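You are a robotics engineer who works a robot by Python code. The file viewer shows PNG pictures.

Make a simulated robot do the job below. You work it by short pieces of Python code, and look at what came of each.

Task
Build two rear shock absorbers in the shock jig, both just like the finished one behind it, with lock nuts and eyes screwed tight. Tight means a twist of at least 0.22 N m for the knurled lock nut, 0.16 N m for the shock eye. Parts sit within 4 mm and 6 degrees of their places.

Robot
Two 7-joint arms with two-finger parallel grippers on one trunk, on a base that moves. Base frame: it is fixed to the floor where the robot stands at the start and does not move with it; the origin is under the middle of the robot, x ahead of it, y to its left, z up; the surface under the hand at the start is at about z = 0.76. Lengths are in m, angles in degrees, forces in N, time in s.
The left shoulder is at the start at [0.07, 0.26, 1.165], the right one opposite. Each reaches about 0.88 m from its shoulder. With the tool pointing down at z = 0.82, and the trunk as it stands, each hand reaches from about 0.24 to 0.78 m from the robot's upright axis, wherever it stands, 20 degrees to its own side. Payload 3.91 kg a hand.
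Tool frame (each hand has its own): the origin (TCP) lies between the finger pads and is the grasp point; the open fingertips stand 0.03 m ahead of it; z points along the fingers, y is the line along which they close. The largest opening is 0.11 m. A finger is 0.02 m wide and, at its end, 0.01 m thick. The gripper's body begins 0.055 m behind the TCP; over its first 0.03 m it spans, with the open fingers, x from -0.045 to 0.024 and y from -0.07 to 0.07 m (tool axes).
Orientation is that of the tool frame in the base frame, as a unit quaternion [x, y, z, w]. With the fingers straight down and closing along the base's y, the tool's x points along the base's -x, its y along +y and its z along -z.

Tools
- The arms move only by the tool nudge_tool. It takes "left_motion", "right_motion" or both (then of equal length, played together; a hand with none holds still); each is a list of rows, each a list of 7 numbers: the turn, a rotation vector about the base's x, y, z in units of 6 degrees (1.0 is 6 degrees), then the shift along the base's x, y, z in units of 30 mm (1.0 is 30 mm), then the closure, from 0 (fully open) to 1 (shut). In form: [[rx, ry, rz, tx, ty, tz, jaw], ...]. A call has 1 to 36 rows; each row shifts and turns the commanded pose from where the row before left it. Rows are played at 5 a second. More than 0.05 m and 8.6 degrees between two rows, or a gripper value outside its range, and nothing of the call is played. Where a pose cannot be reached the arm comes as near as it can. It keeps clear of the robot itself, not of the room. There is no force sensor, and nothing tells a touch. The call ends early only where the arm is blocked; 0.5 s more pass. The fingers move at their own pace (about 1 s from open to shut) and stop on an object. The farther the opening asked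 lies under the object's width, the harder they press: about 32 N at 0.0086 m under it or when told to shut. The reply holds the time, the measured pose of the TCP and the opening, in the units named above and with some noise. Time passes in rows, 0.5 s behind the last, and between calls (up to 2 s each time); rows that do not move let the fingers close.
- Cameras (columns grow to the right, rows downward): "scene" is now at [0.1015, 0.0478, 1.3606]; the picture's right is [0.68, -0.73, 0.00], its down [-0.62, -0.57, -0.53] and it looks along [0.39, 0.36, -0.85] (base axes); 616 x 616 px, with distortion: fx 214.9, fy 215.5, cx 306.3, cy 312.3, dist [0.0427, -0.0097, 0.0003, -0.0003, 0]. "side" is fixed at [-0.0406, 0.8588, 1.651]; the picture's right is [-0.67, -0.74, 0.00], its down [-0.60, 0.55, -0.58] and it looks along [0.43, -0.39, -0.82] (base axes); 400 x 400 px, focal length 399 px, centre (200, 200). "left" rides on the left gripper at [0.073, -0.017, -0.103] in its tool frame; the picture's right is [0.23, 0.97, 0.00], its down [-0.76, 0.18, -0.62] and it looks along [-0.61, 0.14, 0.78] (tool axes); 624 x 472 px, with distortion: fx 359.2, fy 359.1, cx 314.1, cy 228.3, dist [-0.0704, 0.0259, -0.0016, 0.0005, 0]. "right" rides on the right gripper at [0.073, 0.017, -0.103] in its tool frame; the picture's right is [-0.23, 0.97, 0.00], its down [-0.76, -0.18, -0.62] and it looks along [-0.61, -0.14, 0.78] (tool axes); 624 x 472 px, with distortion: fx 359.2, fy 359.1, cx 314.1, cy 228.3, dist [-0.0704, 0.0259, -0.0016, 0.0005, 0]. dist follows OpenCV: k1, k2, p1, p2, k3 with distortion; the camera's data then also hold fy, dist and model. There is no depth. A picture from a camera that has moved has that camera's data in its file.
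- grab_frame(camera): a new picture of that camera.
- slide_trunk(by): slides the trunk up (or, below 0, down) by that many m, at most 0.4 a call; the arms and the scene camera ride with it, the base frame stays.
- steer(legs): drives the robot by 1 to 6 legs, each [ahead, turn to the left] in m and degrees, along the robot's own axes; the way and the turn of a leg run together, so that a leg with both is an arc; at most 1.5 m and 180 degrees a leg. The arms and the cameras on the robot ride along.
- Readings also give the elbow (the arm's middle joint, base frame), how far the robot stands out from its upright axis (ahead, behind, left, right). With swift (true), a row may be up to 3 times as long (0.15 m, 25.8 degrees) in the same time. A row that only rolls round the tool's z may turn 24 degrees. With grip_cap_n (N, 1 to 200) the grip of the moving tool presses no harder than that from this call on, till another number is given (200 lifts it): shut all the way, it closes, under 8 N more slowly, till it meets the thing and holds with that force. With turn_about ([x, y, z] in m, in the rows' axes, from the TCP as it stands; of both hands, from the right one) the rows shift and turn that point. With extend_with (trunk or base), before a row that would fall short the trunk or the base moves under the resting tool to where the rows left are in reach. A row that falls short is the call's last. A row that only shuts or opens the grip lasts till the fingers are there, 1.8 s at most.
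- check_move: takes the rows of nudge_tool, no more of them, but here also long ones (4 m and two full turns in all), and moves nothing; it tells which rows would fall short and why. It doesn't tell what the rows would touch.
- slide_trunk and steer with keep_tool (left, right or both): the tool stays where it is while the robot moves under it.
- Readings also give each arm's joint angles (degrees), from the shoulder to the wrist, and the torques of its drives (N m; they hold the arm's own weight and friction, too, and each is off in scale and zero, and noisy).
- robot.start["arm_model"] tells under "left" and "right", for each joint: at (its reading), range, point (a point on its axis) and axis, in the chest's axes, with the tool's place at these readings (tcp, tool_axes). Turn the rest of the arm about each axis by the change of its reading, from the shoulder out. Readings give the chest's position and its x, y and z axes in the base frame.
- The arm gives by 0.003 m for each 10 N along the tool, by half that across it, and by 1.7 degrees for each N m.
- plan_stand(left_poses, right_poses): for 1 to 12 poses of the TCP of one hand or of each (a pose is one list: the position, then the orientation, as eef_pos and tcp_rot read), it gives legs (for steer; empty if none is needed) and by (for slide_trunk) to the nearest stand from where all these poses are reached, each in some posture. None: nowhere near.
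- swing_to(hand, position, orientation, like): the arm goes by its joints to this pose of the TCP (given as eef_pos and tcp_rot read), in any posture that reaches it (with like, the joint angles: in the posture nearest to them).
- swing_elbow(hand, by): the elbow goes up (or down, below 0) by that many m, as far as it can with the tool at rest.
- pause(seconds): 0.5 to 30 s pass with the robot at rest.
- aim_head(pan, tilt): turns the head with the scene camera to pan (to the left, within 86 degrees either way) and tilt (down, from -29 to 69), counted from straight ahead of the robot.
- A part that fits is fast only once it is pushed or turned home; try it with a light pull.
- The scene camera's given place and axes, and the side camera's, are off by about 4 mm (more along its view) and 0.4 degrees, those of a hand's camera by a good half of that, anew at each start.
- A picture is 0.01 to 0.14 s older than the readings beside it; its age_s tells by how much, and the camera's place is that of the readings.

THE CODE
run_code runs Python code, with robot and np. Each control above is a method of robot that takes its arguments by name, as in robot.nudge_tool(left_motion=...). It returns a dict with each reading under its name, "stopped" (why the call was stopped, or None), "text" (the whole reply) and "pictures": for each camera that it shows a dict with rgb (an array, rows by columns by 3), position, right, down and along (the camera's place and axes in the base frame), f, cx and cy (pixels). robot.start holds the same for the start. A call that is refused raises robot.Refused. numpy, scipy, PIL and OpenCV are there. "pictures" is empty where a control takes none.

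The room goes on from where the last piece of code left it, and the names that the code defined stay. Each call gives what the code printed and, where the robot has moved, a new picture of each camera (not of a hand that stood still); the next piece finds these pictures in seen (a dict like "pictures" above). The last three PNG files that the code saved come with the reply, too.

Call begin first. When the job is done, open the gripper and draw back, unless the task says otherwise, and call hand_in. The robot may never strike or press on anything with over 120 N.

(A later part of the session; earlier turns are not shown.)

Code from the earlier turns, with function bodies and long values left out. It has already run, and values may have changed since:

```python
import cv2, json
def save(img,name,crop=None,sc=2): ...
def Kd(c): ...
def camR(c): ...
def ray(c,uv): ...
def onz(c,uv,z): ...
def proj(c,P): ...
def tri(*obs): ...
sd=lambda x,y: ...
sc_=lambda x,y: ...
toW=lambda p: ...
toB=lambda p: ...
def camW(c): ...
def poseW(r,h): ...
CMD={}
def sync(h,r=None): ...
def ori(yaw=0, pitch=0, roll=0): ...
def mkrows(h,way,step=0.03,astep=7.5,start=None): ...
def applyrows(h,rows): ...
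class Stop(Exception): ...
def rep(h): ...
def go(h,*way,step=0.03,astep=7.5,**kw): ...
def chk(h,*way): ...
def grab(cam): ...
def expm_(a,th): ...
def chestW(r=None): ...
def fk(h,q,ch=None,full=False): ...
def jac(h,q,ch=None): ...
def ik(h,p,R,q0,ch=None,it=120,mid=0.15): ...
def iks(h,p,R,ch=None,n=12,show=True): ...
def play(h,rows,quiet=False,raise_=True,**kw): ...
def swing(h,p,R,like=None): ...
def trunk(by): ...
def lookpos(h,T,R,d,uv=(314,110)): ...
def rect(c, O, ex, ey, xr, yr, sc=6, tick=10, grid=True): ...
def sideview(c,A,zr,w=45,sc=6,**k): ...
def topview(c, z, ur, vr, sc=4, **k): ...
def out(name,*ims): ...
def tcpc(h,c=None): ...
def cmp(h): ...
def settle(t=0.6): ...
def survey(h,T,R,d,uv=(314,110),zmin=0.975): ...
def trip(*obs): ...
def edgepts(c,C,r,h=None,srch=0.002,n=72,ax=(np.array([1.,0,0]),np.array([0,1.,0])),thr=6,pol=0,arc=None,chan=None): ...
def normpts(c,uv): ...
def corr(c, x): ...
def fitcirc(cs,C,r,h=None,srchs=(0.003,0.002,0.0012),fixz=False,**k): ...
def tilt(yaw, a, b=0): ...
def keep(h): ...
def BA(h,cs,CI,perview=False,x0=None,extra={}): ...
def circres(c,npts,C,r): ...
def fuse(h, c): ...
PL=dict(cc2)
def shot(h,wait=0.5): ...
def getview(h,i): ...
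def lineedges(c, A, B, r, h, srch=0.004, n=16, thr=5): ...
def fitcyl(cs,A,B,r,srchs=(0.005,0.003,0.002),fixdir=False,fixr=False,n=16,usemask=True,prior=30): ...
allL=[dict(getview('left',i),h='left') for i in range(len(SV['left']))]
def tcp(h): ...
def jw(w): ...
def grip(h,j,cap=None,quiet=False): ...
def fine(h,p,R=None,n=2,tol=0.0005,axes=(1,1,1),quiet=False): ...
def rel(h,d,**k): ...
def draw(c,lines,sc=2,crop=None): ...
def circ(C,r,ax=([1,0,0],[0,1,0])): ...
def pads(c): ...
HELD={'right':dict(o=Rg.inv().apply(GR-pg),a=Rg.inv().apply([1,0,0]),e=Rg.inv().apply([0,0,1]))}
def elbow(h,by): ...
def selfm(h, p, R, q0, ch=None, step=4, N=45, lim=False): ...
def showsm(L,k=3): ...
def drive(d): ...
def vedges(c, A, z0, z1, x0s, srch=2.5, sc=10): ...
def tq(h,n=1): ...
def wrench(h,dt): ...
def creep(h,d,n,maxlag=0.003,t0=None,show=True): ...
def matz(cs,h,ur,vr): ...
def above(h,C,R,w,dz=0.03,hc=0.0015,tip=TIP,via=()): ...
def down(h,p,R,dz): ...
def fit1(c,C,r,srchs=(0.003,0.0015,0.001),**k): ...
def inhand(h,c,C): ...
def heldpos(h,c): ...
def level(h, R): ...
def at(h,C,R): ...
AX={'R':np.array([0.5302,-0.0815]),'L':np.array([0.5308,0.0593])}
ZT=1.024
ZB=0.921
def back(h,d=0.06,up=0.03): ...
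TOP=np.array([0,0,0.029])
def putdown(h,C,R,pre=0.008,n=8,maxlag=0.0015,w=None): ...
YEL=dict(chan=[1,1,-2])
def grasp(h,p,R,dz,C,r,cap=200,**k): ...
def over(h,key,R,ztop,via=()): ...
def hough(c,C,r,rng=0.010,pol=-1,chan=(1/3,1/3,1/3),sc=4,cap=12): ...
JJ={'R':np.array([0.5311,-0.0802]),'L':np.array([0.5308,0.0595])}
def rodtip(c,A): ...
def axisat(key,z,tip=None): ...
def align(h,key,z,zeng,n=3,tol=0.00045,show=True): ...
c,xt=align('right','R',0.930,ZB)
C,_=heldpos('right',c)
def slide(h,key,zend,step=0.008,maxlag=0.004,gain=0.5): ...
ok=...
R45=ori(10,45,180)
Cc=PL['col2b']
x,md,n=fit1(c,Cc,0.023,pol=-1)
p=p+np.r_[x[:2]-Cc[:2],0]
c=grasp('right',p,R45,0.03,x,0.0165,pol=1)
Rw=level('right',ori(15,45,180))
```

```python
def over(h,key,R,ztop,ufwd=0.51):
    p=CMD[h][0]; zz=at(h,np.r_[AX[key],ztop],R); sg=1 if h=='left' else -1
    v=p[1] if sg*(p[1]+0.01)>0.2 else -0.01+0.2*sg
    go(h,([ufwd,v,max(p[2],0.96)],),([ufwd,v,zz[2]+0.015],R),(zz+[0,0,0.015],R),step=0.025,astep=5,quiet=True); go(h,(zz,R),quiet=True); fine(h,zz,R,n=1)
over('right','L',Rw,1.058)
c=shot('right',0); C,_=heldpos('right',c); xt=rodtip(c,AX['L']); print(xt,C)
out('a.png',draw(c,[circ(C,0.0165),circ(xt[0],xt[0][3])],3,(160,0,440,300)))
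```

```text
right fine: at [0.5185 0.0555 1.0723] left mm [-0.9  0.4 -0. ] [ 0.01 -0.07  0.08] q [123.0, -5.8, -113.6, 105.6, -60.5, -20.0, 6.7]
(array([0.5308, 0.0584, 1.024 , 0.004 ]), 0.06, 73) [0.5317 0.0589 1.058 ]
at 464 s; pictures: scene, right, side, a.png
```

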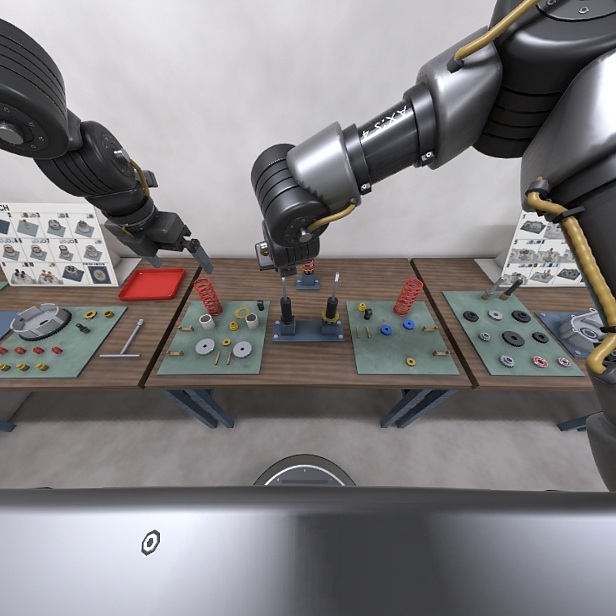

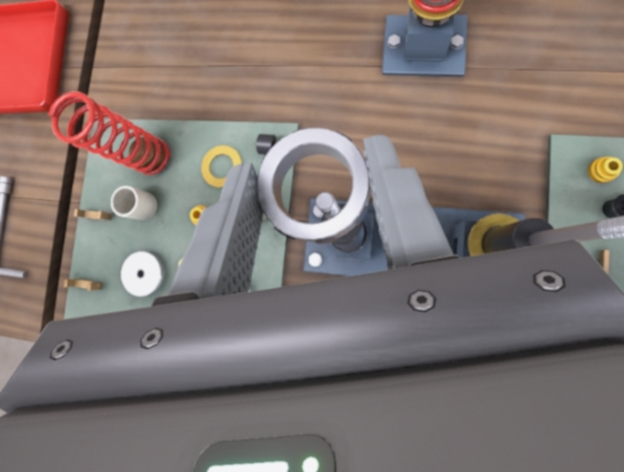

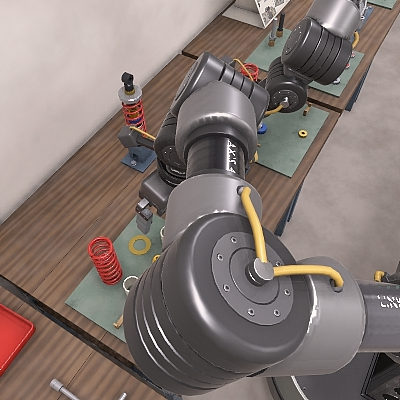

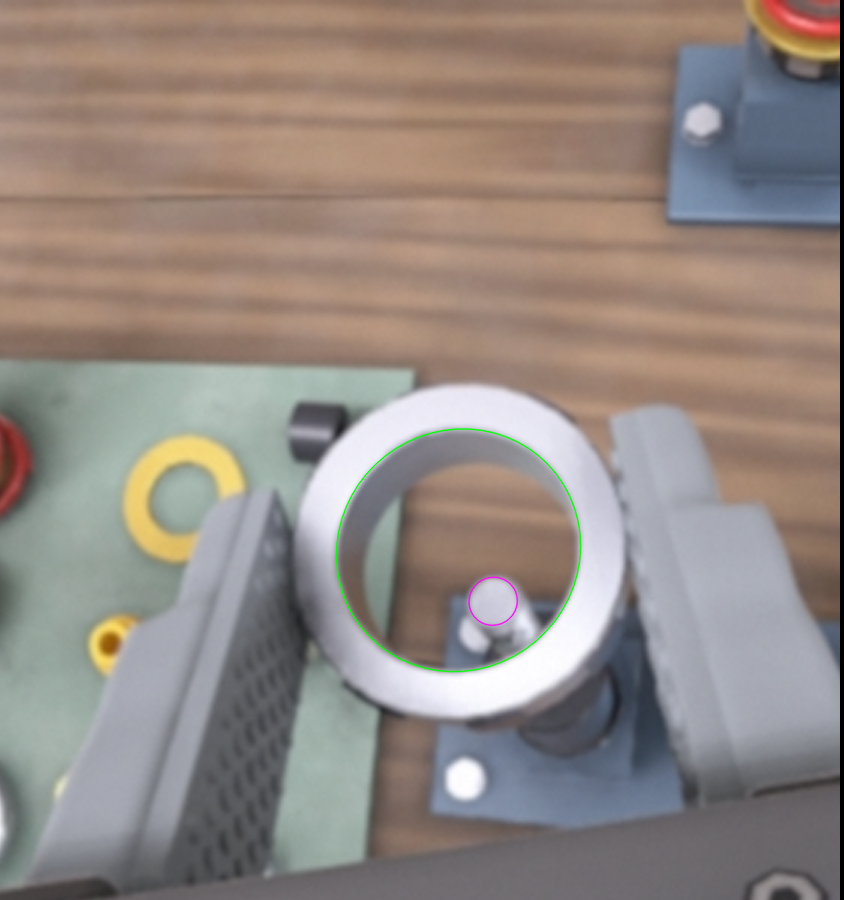

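```python
def lower(h,key,z):
    p,R=tcp(h); C=p+R.apply(HELD[h]['o']); rel(h,np.r_[axisat(key,ZB),z]-C,step=0.012,quiet=True)
def release(h,w,unload=0.004,d=0.07,up=0.04):
    rel(h,[0,0,unload],quiet=True); grip(h,jw(w),quiet=True); back(h,d,up)
AX['L']=xt[0][:2].copy()
lower('right','L',0.944); c,xt=align('right','L',0.942,ZB); C,_=heldpos('right',c)
out('a.png',draw(c,[circ(C,0.0166),circ(xt,xt[3]),circ(np.r_[axisat('L',ZB),ZB],0.0157)],3,(180,0,420,280)))
ok=creep('right',[0,0,-0.003],5,maxlag=0.003)
if ok: ok=slide('right','L',0.856)
if ok: creep('right',[0,0,-0.002],8,maxlag=0.004)
c=shot('right',0); print(heldpos('right',c))
```

```text
align 0 tip [0.5289 0.059  1.024  0.004 ] 0.17 73 held [0.5306 0.0603 0.9458] e mm [-0.76 -1.06 -3.83]
align 1 tip [0.5317 0.0591 1.024  0.004 ] 0.16 73 held [0.5321 0.0588 0.9444] e mm [-0.87  0.53 -2.38]
align 2 tip [0.5297 0.059  1.024  0.0039] 0.12 73 held [0.529  0.0595 0.9415] e mm [ 1.29 -0.21  0.52]
align 3 tip [0.5307 0.0586 1.024  0.0039] 0.13 73 held [0.5315 0.0592 0.9428] e mm [-0.77 -0.14 -0.82]
0 p [0.5189 0.0563 0.9538] lag [-0.5 -0.4  0.3] F [-2.4 -3.5  2. ] w 0.0448
1 p [0.5185 0.0554 0.9506] lag [-0.1  0.5  0.5] F [-3.8 -2.1  3.1] w 0.0448
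2 p [0.518  0.0571 0.9487] lag [ 0.4 -1.3 -0.6] F [-3.4 -2.4  3.7] w 0.0448
3 p [0.5189 0.056  0.9448] lag [-0.5 -0.1  0.3] F [-3.6  0.5  0.6] w 0.0448
4 p [0.5192 0.0554 0.9415] lag [-0.8  0.4  0.6] F [-4.7 -3.1  2.7] w 0.0448
slid to [0.53   0.0587 0.8572] F [10.3  2.6 -3.3]
0 p [0.5166 0.0558 0.8675] lag [ 0.3 -0.5  1.9] F [-0.5 -4.4 -0.4] w 0.0448
1 p [0.516  0.0553 0.8646] lag [ 0.8 -0.   2.9] F [ 1.1 -0.5 -3.2] w 0.0448
2 p [0.5157 0.0557 0.8641] lag [ 1.1 -0.4  1.4] F [-0.8 -6.8  4.2] w 0.0448
3 p [0.5157 0.0557 0.864 ] lag [ 1.2 -0.5 -0.6] F [ 0.1 -5.2  6.1] w 0.0448
4 p [0.5169 0.056  0.8634] lag [-0.1 -0.8 -1.9] F [1.3 0.1 7.2] w 0.0448
5 p [0.516  0.0565 0.8634] lag [ 0.8 -1.2 -3.9] F [-0.3 -7.4 15.8] w 0.0448
6 p [0.516  0.0557 0.8631] lag [ 0.8 -0.4 -5.7] F [ 1.2 -3.9 16.5] w 0.045
(array([0.5294, 0.0591, 0.8491]), array([-0.0164, -0.005 ,  0.9999]))
at 482 s; pictures: scene, right, side, a.png
```

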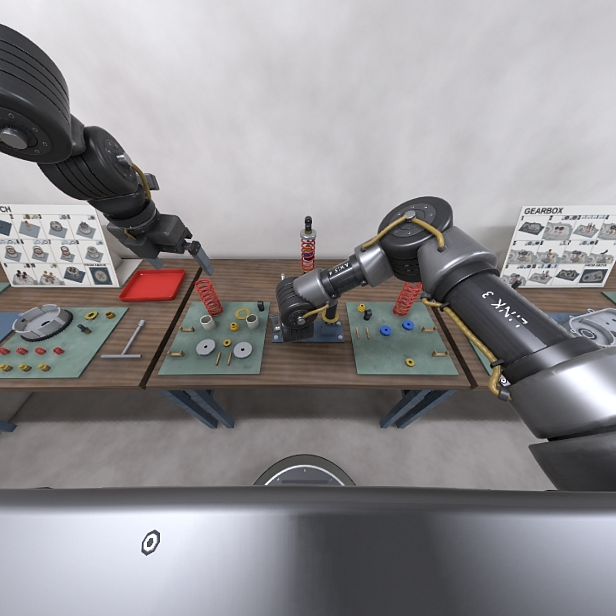

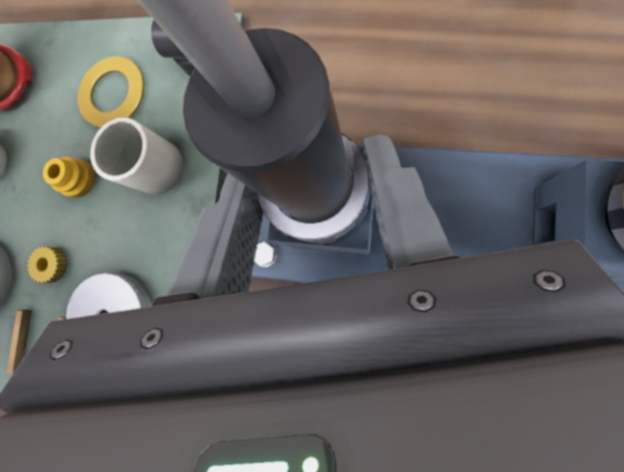

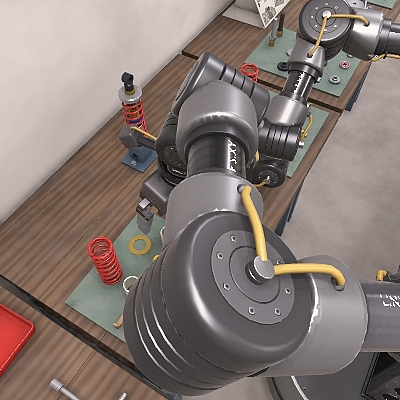

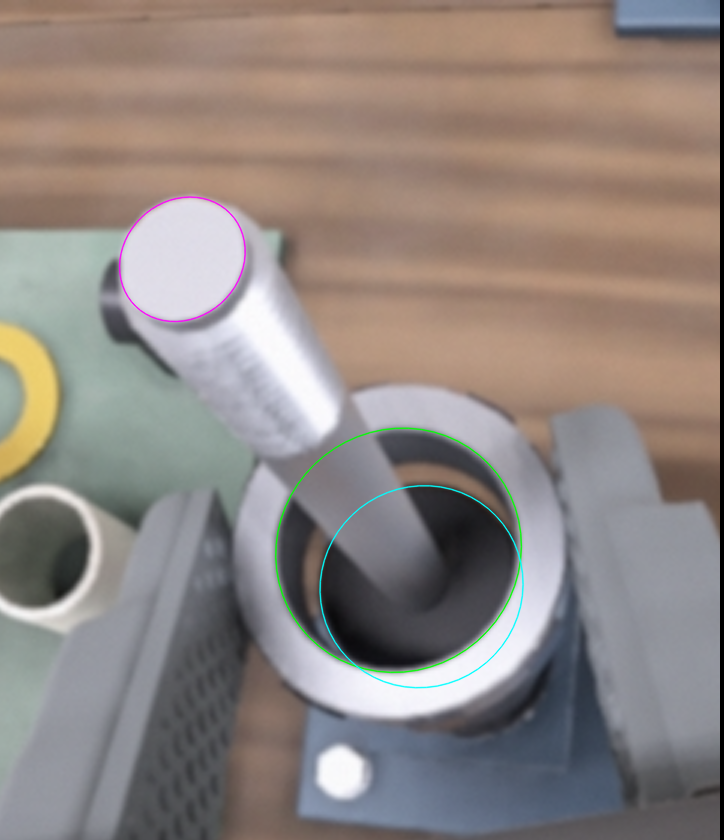

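```python
def align(h,key,z,zeng,n=3,tol=0.00045,show=True):
    tips=[]
    for i in range(n+1):
        c=shot(h); C,ax=heldpos(h,c); xt,md,k=rodtip(c,AX[key])
        if md>0.45 or abs(xt[3]-0.004)>0.0006: print('bad tip fit',xt,md,k); return c,xt
        tips.append(xt[:2]); AX[key]=np.mean(tips+[AX[key]]*(i==0),0)
        e=np.r_[xt[:2]-C[:2]+axisat(key,zeng)-AX[key],z-C[2]]
        if show: print('align',i,'tip',xt,md,k,'held',C,'e mm',np.round(e*1e3,2))
        if np.abs(e[:2]).max()<tol or i==n: break
        rel(h,e*[0.8,0.8,0.3],quiet=True)
    return c,xt
release('right',0.064,0.006,0.085,0.04)
go('right',([0.435,-0.12,0.93],),([0.47,-0.27,0.97],ori(10,35,180)),step=0.02,astep=5)
Rt=ori(110)
p=above('left',PL['washLo'],Rt,0.069,dz=0.02,hc=0.001,tip=TOP,via=[([0.50,0.25,1.03],ori(140)),([0.60,0.235,1.0],Rt)])
c=shot('left',0); x,md,n=fit1(c,PL['washLo'],0.0276,pol=-1,**YEL); print(x,md,n,PL['washLo'])
out('a.png',draw(c,[circ(x,0.0276)]+pads(c),2))
```

```text
right p [ 0.4709 -0.266   0.9715] err mm [0.9 4.  1.5] rot err [ 0.3  0.2 -0.2] w 0.0641 q [112.7, 45.8, -120.6, 131.9, -57.5, -30.2, -20.7]
left fine: at [0.6092 0.2348 0.8185] left mm [ 0.1  0.2 -0.5] [-0.12 -0.1   0.11] q [93.5, 13.3, -127.5, 58.8, -59.4, 21.0, -109.6]
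[0.6078 0.2356 0.7709 0.0285] 0.23 64 [0.6092 0.2351 0.7709 0.0277]
at 498 s; pictures: scene, right, left, side, a.png
```

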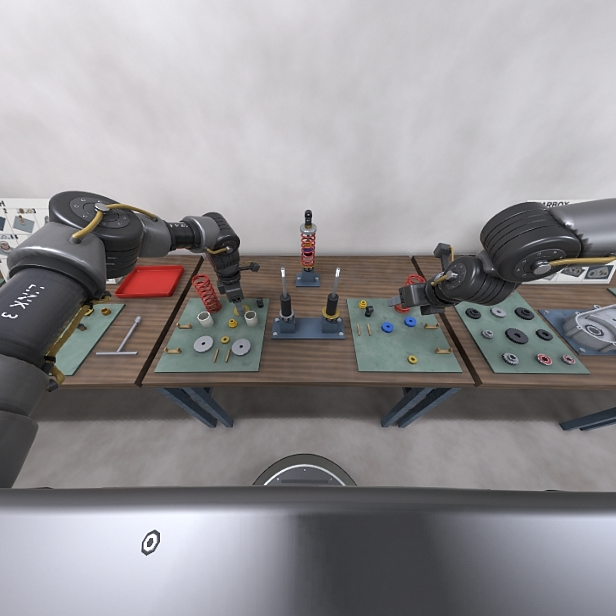

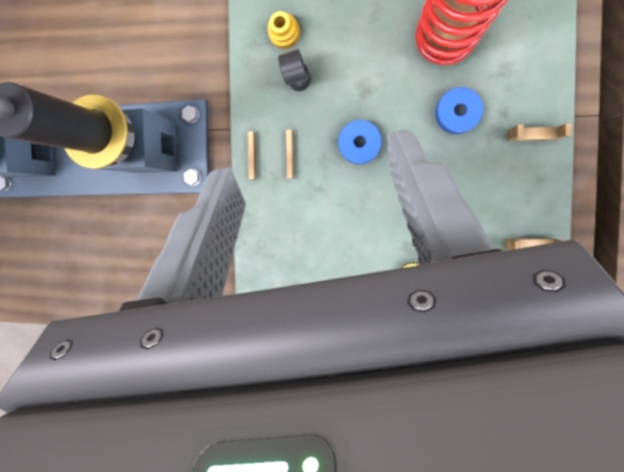

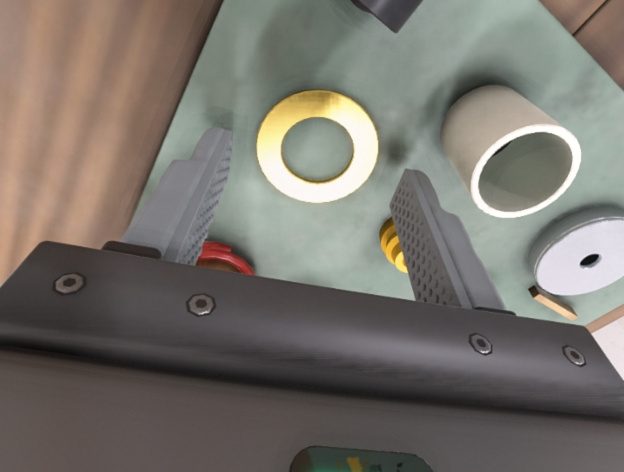

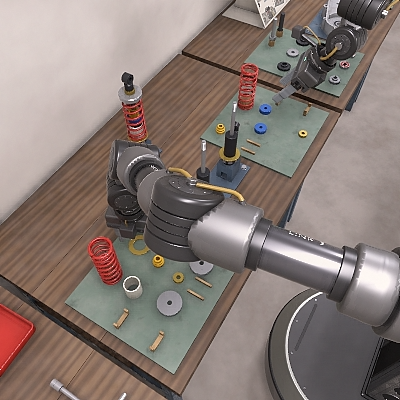

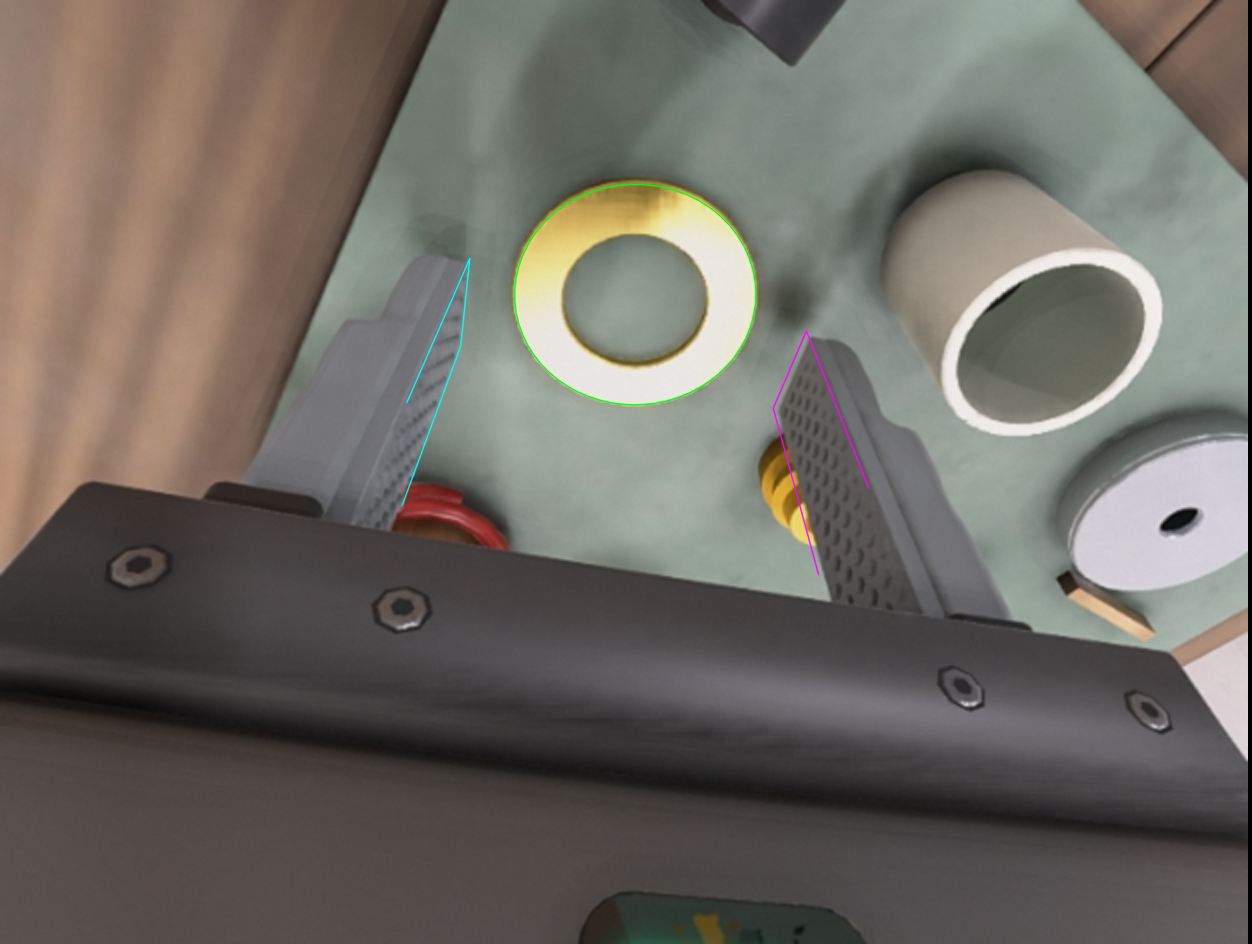

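```python
rel('left',[-0.0005,0,-0.015],step=0.005,quiet=True)
t0=tq('left',2)
for i in range(10):
    rel('left',[0,0,-0.0015],quiet=True); pm,_=tcp('left'); F=wrench('left',tq('left')-t0); print(pm,round((CMD['left'][0][2]-pm[2])*1e3,1),np.round(F[:3],1))
    if F[2]>4.5 and pm[2]<0.7995: break
rel('left',[0,0,0.002],quiet=True); print(tcp('left')[0])
grip('left',1.0,cap=15); c=shot('left')
x,md,n=fit1(c,PL['washLi'],0.0166,pol=1); print(x,md,n); HELD['left']=inhand('left',c,x); print(HELD['left'])
rel('left',[0,0,0.012],step=0.004,quiet=True); rel('left',[0,0,0.055],step=0.012,quiet=True)
c=shot('left'); C,ax=heldpos('left',c)
out('a.png',draw(c,[circ(C,0.0166),circ(C,0.0276)],3,(200,50,440,300)))
```

```text
[0.6111 0.236  0.8008] 0.4 [-3.5  1.2  1.1]
[0.6102 0.2354 0.7997] -0.0 [-7.3  1.3  2.9]
[0.6087 0.235  0.7978] 0.4 [ 2.7 -0.2 -0.4]
[0.6089 0.2351 0.7978] -1.1 [-5.   1.4  6.4]
[0.61   0.2354 0.7987]
left width 0.0536
[0.6094 0.2346 0.7708 0.0166] 0.18 73
{'o': array([0.0006, 0.0003, 0.0269]), 'a': array([-0.0038,  0.0008, -1.    ])}
at 507 s; pictures: scene, left, side, a.png
```

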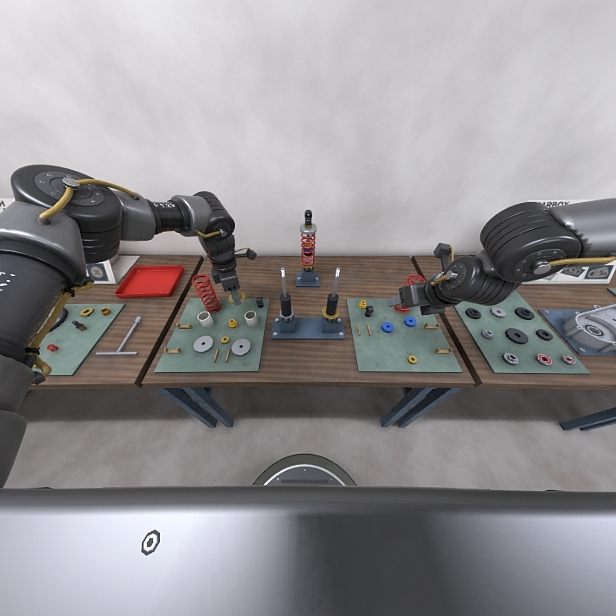

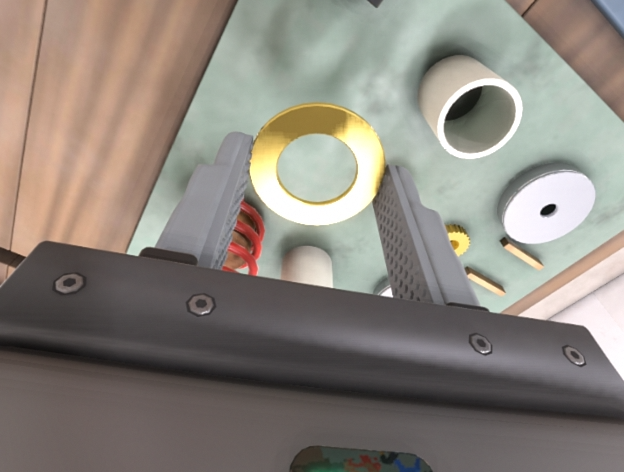

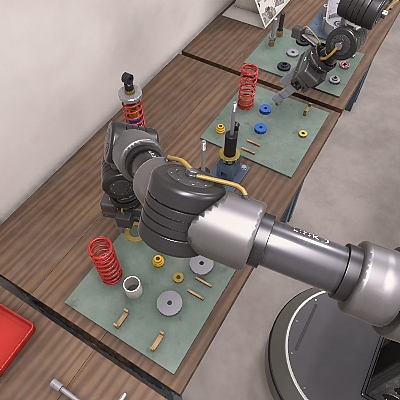

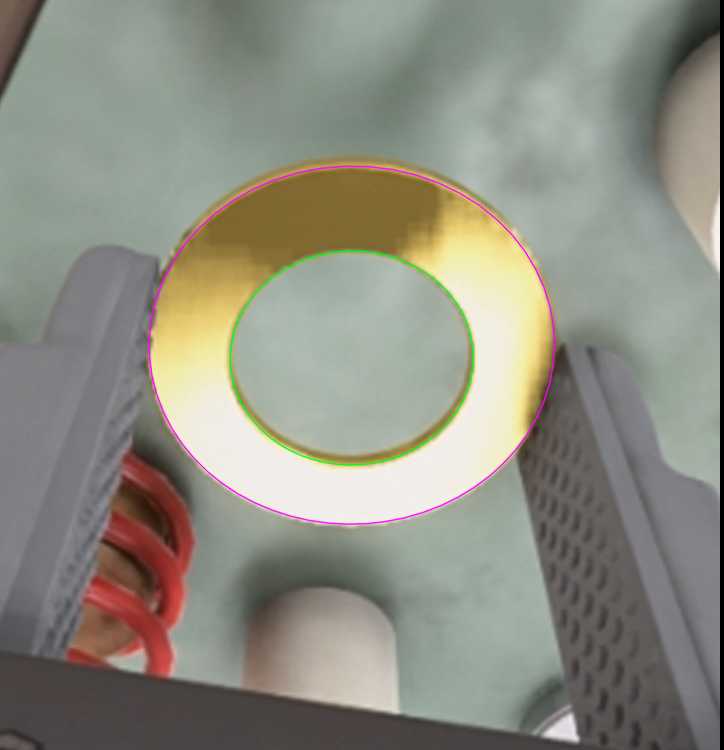

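```python
Cw=np.r_[PL['slv2'][:2],0.8130]; Rt=ori(150)
go('left',(at('left',[0.56,0.21,0.85],ori(120)),ori(120)),quiet=True)
putdown('left',Cw,Rt,pre=0.006,maxlag=0.001)
rel('left',[0,0,0.001],quiet=True); grip('left',jw(0.072),cap=200); rel('left',[0,0,0.04],step=0.015,quiet=True)
R45=ori(-10,45,180)
p=above('left',Cw,R45,0.072,dz=0.025,hc=0.034,via=[(CMD['left'][0]+[-0.02,0,0.02],)])
c=shot('left',0); x,md,n=fit1(c,Cw,0.0276,pol=-1,**YEL); print(x,md,n)
out('a.png',draw(c,[circ(x,0.0276)]+pads(c),3,(150,50,480,300)))
```

```text
left fine: at [0.5237 0.1939 0.8449] left mm [0.1 1.3 0.9] [-0.17  0.07  0.01] q [93.2, 21.4, -112.9, 86.4, -68.6, 4.2, -54.4]
0 p [0.5236 0.1948 0.8429] lag [ 0.1 -0.9  0.6] F [-1.5 -0.   0.5] w 0.0535
1 p [0.5237 0.1948 0.8428] lag [ 0.  -0.9 -0.9] F [-1.4  0.6  1.3] w 0.0535
2 p [0.5239 0.1947 0.8397] lag [-0.2 -0.8  0.7] F [ 1.8 -1.5  0.4] w 0.0535
3 p [0.5238 0.1947 0.8398] lag [-0.  -0.8 -0.9] F [ 0.4 -0.3 -0.7] w 0.0535
4 p [0.5229 0.1937 0.8394] lag [ 0.8  0.2 -2. ] F [ 0.  -0.4  3.6] w 0.0539
held at [0.5234 0.1932 0.8125]
left width 0.0716
left fine: at [0.5096 0.1965 0.8544] left mm [1.3 0.4 0.2] [0.29 0.24 0.32] q [84.3, 38.2, -112.5, 119.7, -41.6, -56.7, -38.1]
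[0.529  0.1929 0.813  0.0222] 0.05 73
at 523 s; pictures: scene, left, side, a.png
```

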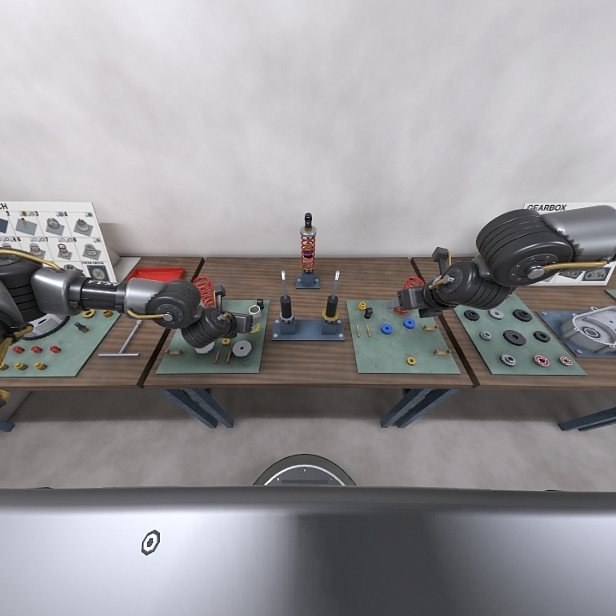

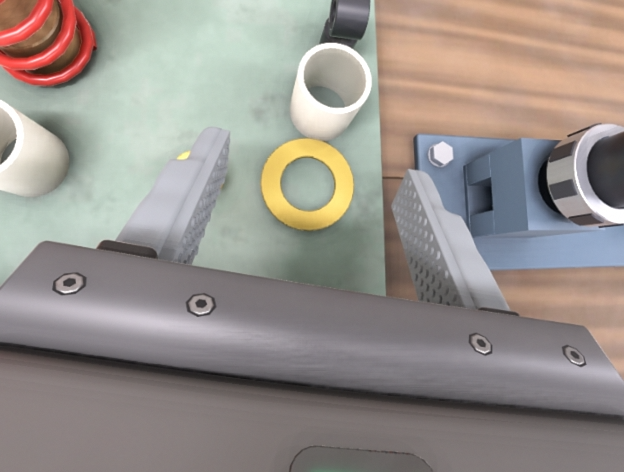

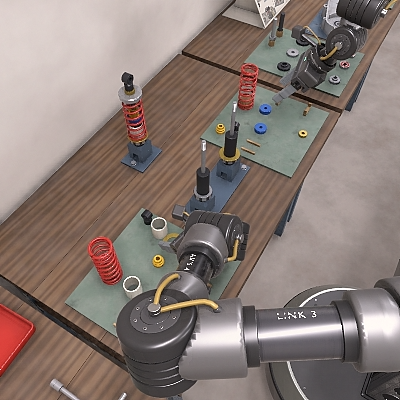

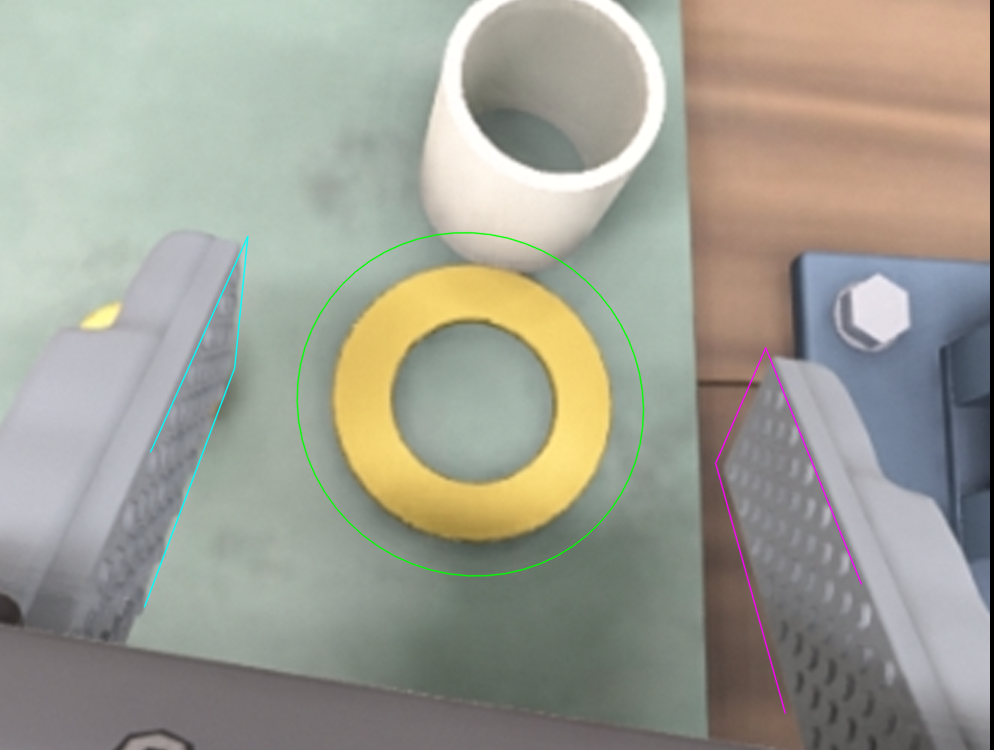

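```python
c0=c
go('left',([0.52,0.20,0.92],),([0.56,0.21,0.93],ori(-10,30,180),0),quiet=True); c1=shot('left')
go('left',([0.56,0.22,0.93],ori(90),0),quiet=True); c2=shot('left')
out('a.png',topview(c1,0.771,(490,680),(130,290),4),topview(c2,0.771,(490,680),(130,290),4))
P,sc=hough(c1,[0.54,0.188,0.771],0.0276,0.02,-1,(1,1,-2)); print(P,sc); print(fitcirc([c0,c1,c2],P,0.0276,None,pol=-1,**YEL))
P,sc=hough(c1,[0.58,0.175,0.810],0.0192,0.02,-1); print(P,sc); print(fitcirc([c0,c1,c2],P,0.0192,None,(0.0015,0.001),pol=-1))
```

```text
[0.5399 0.1873 0.771 ] 11.97547721862793
(array([0.5394, 0.1867, 0.7697, 0.0282]), 0.4089237443457991, 190)
[0.5865 0.1787 0.81  ] 11.817241668701172
(array([0.5862, 0.178 , 0.8085, 0.0195]), 0.6078051473006165, 181)
at 528 s; pictures: scene, left, side, a.png
```

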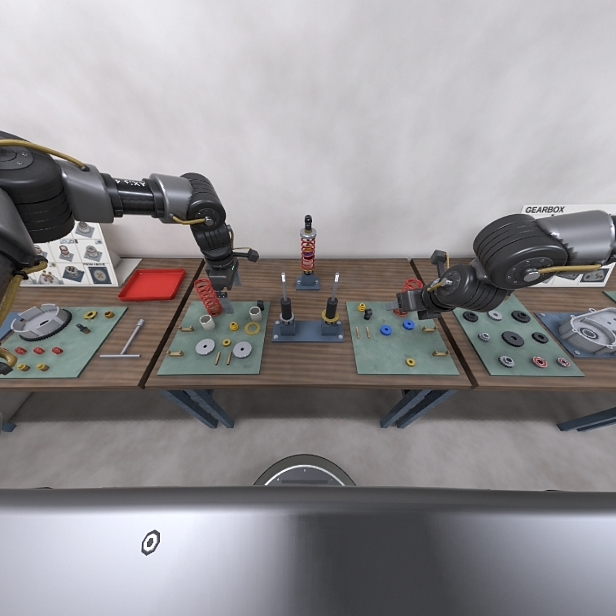

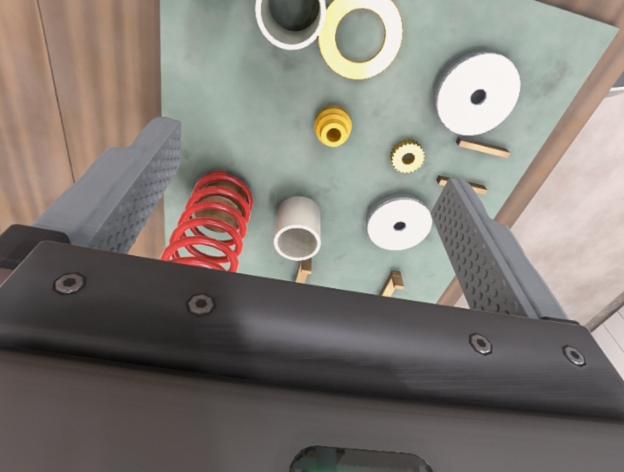

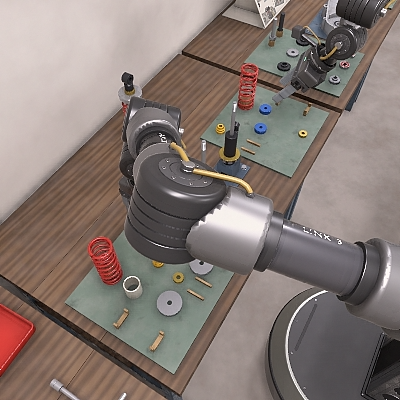

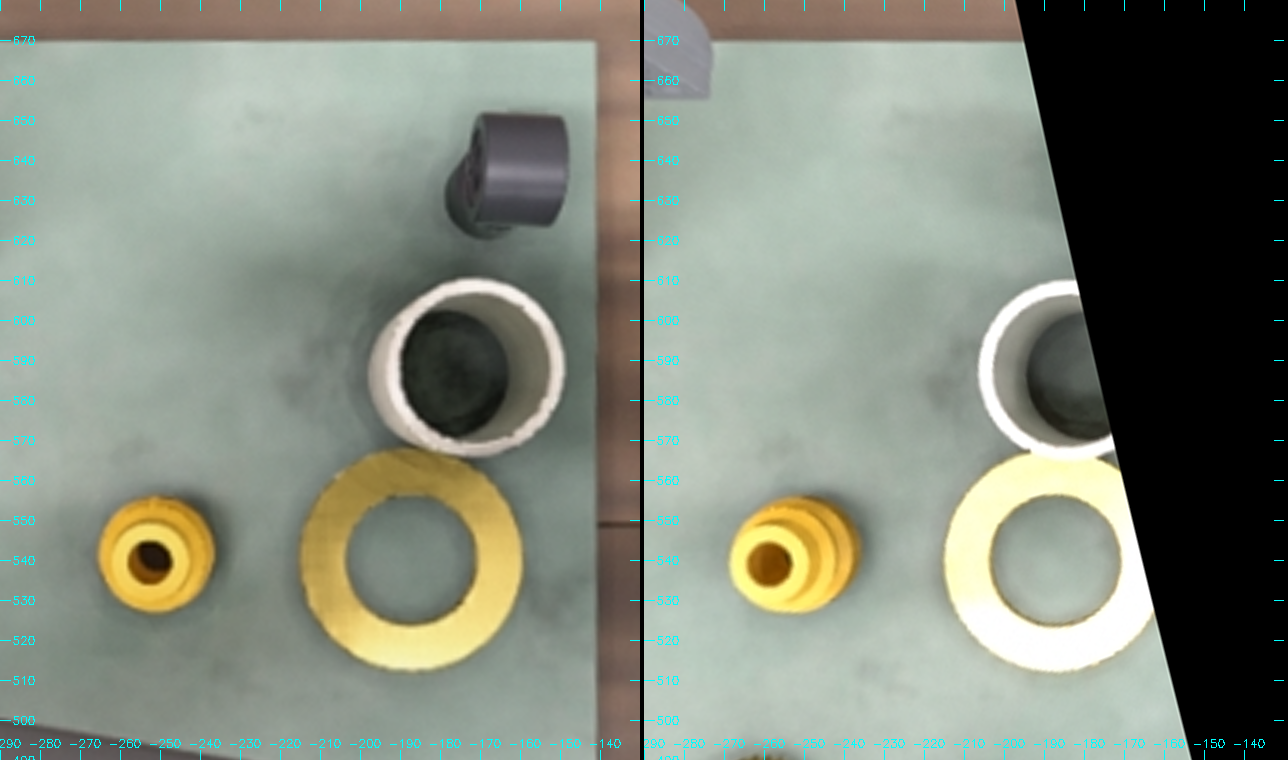

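```python
PL['washL2']=np.array([0.5396,0.187,0.771,0.0276]); PL['slv2']=np.array([0.5864,0.1783,0.810,0.0192])
vs=[allL[i] for i in(0,2,4,15)]
out('a.png',*[topview(c,0.776,(385,460),(225,290),5) for c in vs]); print([c['position'] for c in vs])
```

```text
[array([0.474 , 0.3811, 1.0892]), array([0.6099, 0.2952, 1.0917]), array([0.5259, 0.158 , 1.0898]), array([0.5459, 0.2404, 0.9666])]
at 528 s; pictures: a.png
```

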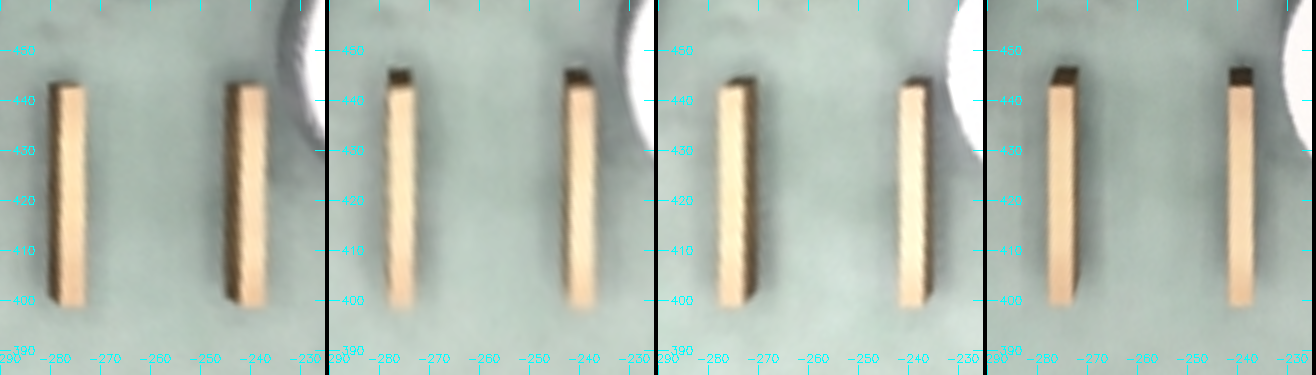

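```python
Rt=ori(170)
p=above('left',PL['washL2'],Rt,0.065,dz=0.02,hc=0.001,tip=TOP,via=[([0.545,0.20,0.92],Rt)])
c=shot('left',0); x,md,n=fit1(c,PL['washL2'],0.0166,pol=1); print(x,md,n); pm,_=tcp('left')
rel('left',np.r_[x[:2]-pm[:2],-0.015],step=0.005,quiet=True)
def touch(h,zmax,step=0.0015,n=10,f=4.5):
    t0=tq(h,2)
    for i in range(n):
        rel(h,[0,0,-step],quiet=True); pm,_=tcp(h); F=wrench(h,tq(h)-t0); print(pm,round((CMD[h][0][2]-pm[2])*1e3,1),np.round(F[:3],1))
        if F[2]>f and pm[2]<zmax: return True
    return False
touch('left',0.7995)
rel('left',[0,0,0.002],quiet=True); print(tcp('left')[0])
grip('left',1.0,cap=15); c=shot('left')
x,md,n=fit1(c,x,0.0166,pol=1); print(x,md,n); HELD['left']=inhand('left',c,x); print(HELD['left'])
rel('left',[-0.003,0.0005,0.004],step=0.003,quiet=True); rel('left',[-0.005,0,0.05],step=0.012,quiet=True)
c=shot('left'); C,ax=heldpos('left',c)
out('a.png',draw(c,[circ(C,0.0166),circ(C,0.0276)],3,(200,50,440,300)))
```

```text
left fine: at [0.5396 0.1863 0.8157] left mm [0.  0.7 2.3] [-0.09  0.03 -0.13] q [90.8, 17.6, -117.1, 79.0, -63.8, 5.6, -36.8]
[0.5396 0.187  0.771  0.0164] 0.26 71
[0.5382 0.186  0.801 ] -1.4 [ 2.7 -0.5  0.4]
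[0.5374 0.1869 0.7986] -0.5 [-1.5  1.7  1.8]
[0.5374 0.1866 0.7982] -1.6 [0.9 3.1 5.2]
[0.5376 0.1867 0.7989]
left width 0.0536
[0.5404 0.1866 0.771  0.0164] 0.13 71
{'o': array([0.0028, 0.0003, 0.0287]), 'a': array([ 0.0011,  0.0063, -1.    ])}
at 544 s; pictures: scene, left, side, a.png
```

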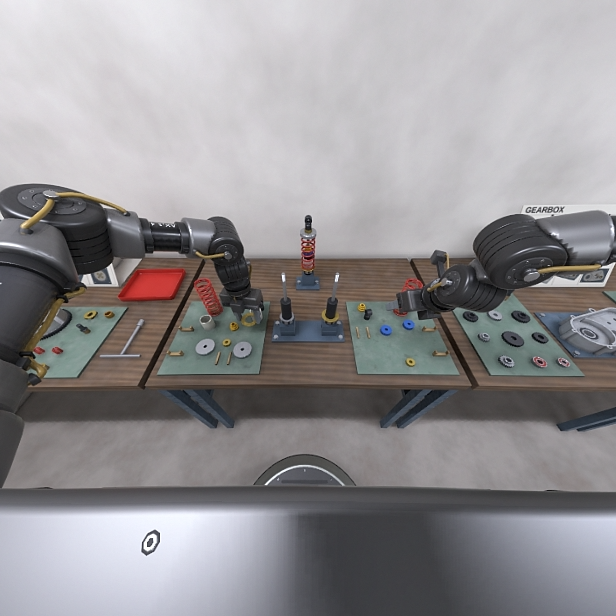

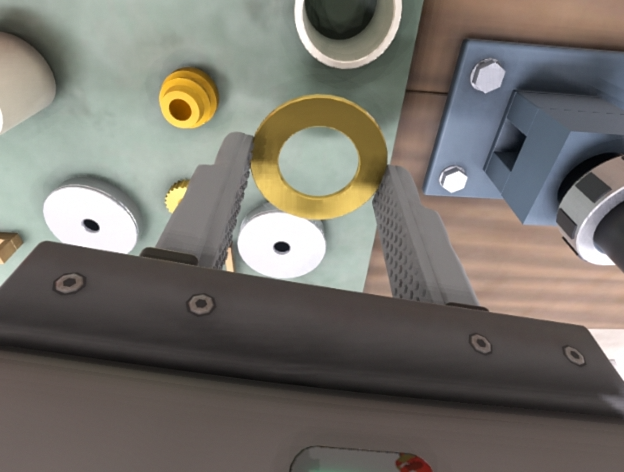

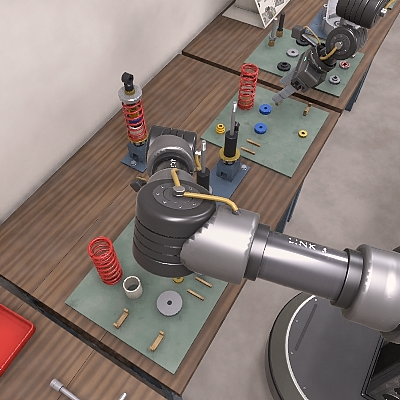

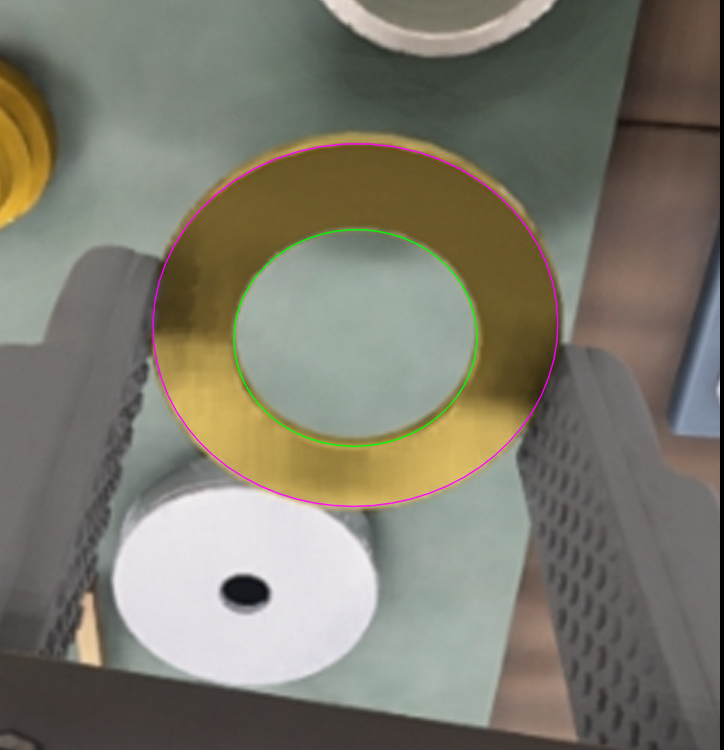

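```python
Cw=np.array([0.414,0.2575,0.779])
go('left',(at('left',Cw+[0,0,0.04],Rt),Rt),step=0.02,quiet=True); go('left',(at('left',Cw+[0,0,0.006],Rt),Rt),step=0.008,quiet=True); fine('left',at('left',Cw+[0,0,0.006],Rt),Rt,n=1)
for i in range(5):
    pm,Rm=tcp('left'); z=(pm+Rm.apply(HELD['left']['o']))[2]; print(round(z,4))
    if z<0.7803: break
    rel('left',[0,0,-min(0.002,z-0.7795)],quiet=True)
grip('left',jw(0.064)); c=shot('left'); x,md,n=fit1(c,Cw,0.0276,pol=-1,**YEL); print(x,md,n)
rel('left',[0,0,0.04],step=0.01,quiet=True)
```

```text
left fine: at [0.4127 0.2577 0.8134] left mm [-1.4  0.6  0.3] [-0.18  0.03  0.24] q [91.1, 35.1, -118.9, 112.2, -63.4, -9.5, -25.2]
0.7847
0.7833
0.7798
left width 0.0642
[0.4172 0.2564 0.779  0.0279] 0.16 73
at 553 s; pictures: scene, left, side
```

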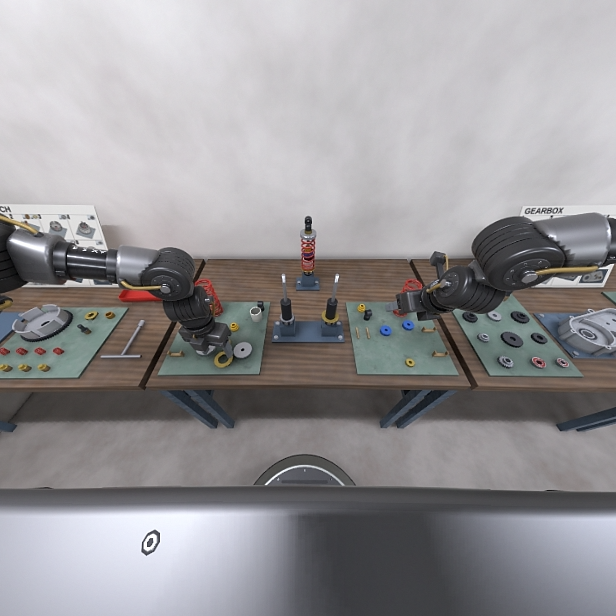

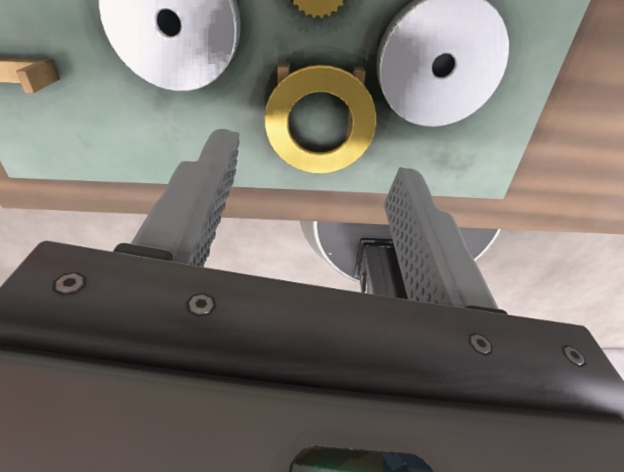

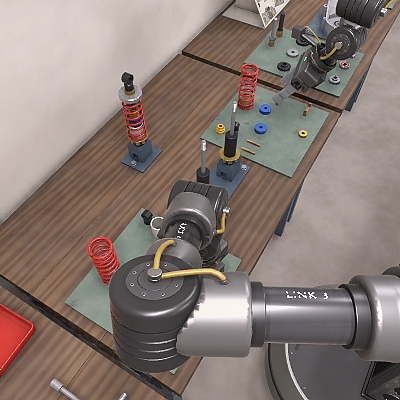

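```python
Cw=np.array([0.4165,0.2565,0.779]); R45=ori(-15,45,180)
p=above('left',Cw,R45,0.065,dz=0.025,hc=0.002,via=[(CMD['left'][0]+[0.0,0,0.01],)])
c=shot('left',0); x,md,n=fit1(c,Cw,0.0276,pol=-1,**YEL); print(x,md,n); p=p+0.5*np.r_[x[:2]-Cw[:2],0]
c=grasp('left',p,R45,0.025,x,0.0276,cap=25,pol=-1,**YEL)
C,_=heldpos('left',c); out('a.png',draw(c,[circ(C,0.0166),circ(C,0.0276)],3,(200,50,440,300)))
```

```text
left fine: at [0.4033 0.2596 0.8212] left mm [0.2 0.4 1.4] [-0.05 -0.1   0.05] q [51.8, 60.6, -98.1, 132.0, -0.1, -60.8, -96.4]
[0.4164 0.2568 0.779  0.0278] 0.1 73
left fine: at [0.4037 0.2599 0.7972] left mm [-0.3  0.3  0.4] [-0.04 -0.12  0.06] q [46.4, 59.2, -97.2, 128.2, 8.4, -58.5, -104.7]
left width 0.054
part [0.4164 0.2561 0.779  0.028 ] 0.13 73 {'o': array([-0.0043,  0.0003,  0.0224]), 'a': array([ 0.707 ,  0.0068, -0.7072])}
shift after lift mm [0.03 0.01] 0.027991108038910903 0.24 73 0.054
at 568 s; pictures: scene, left, side, a.png
```

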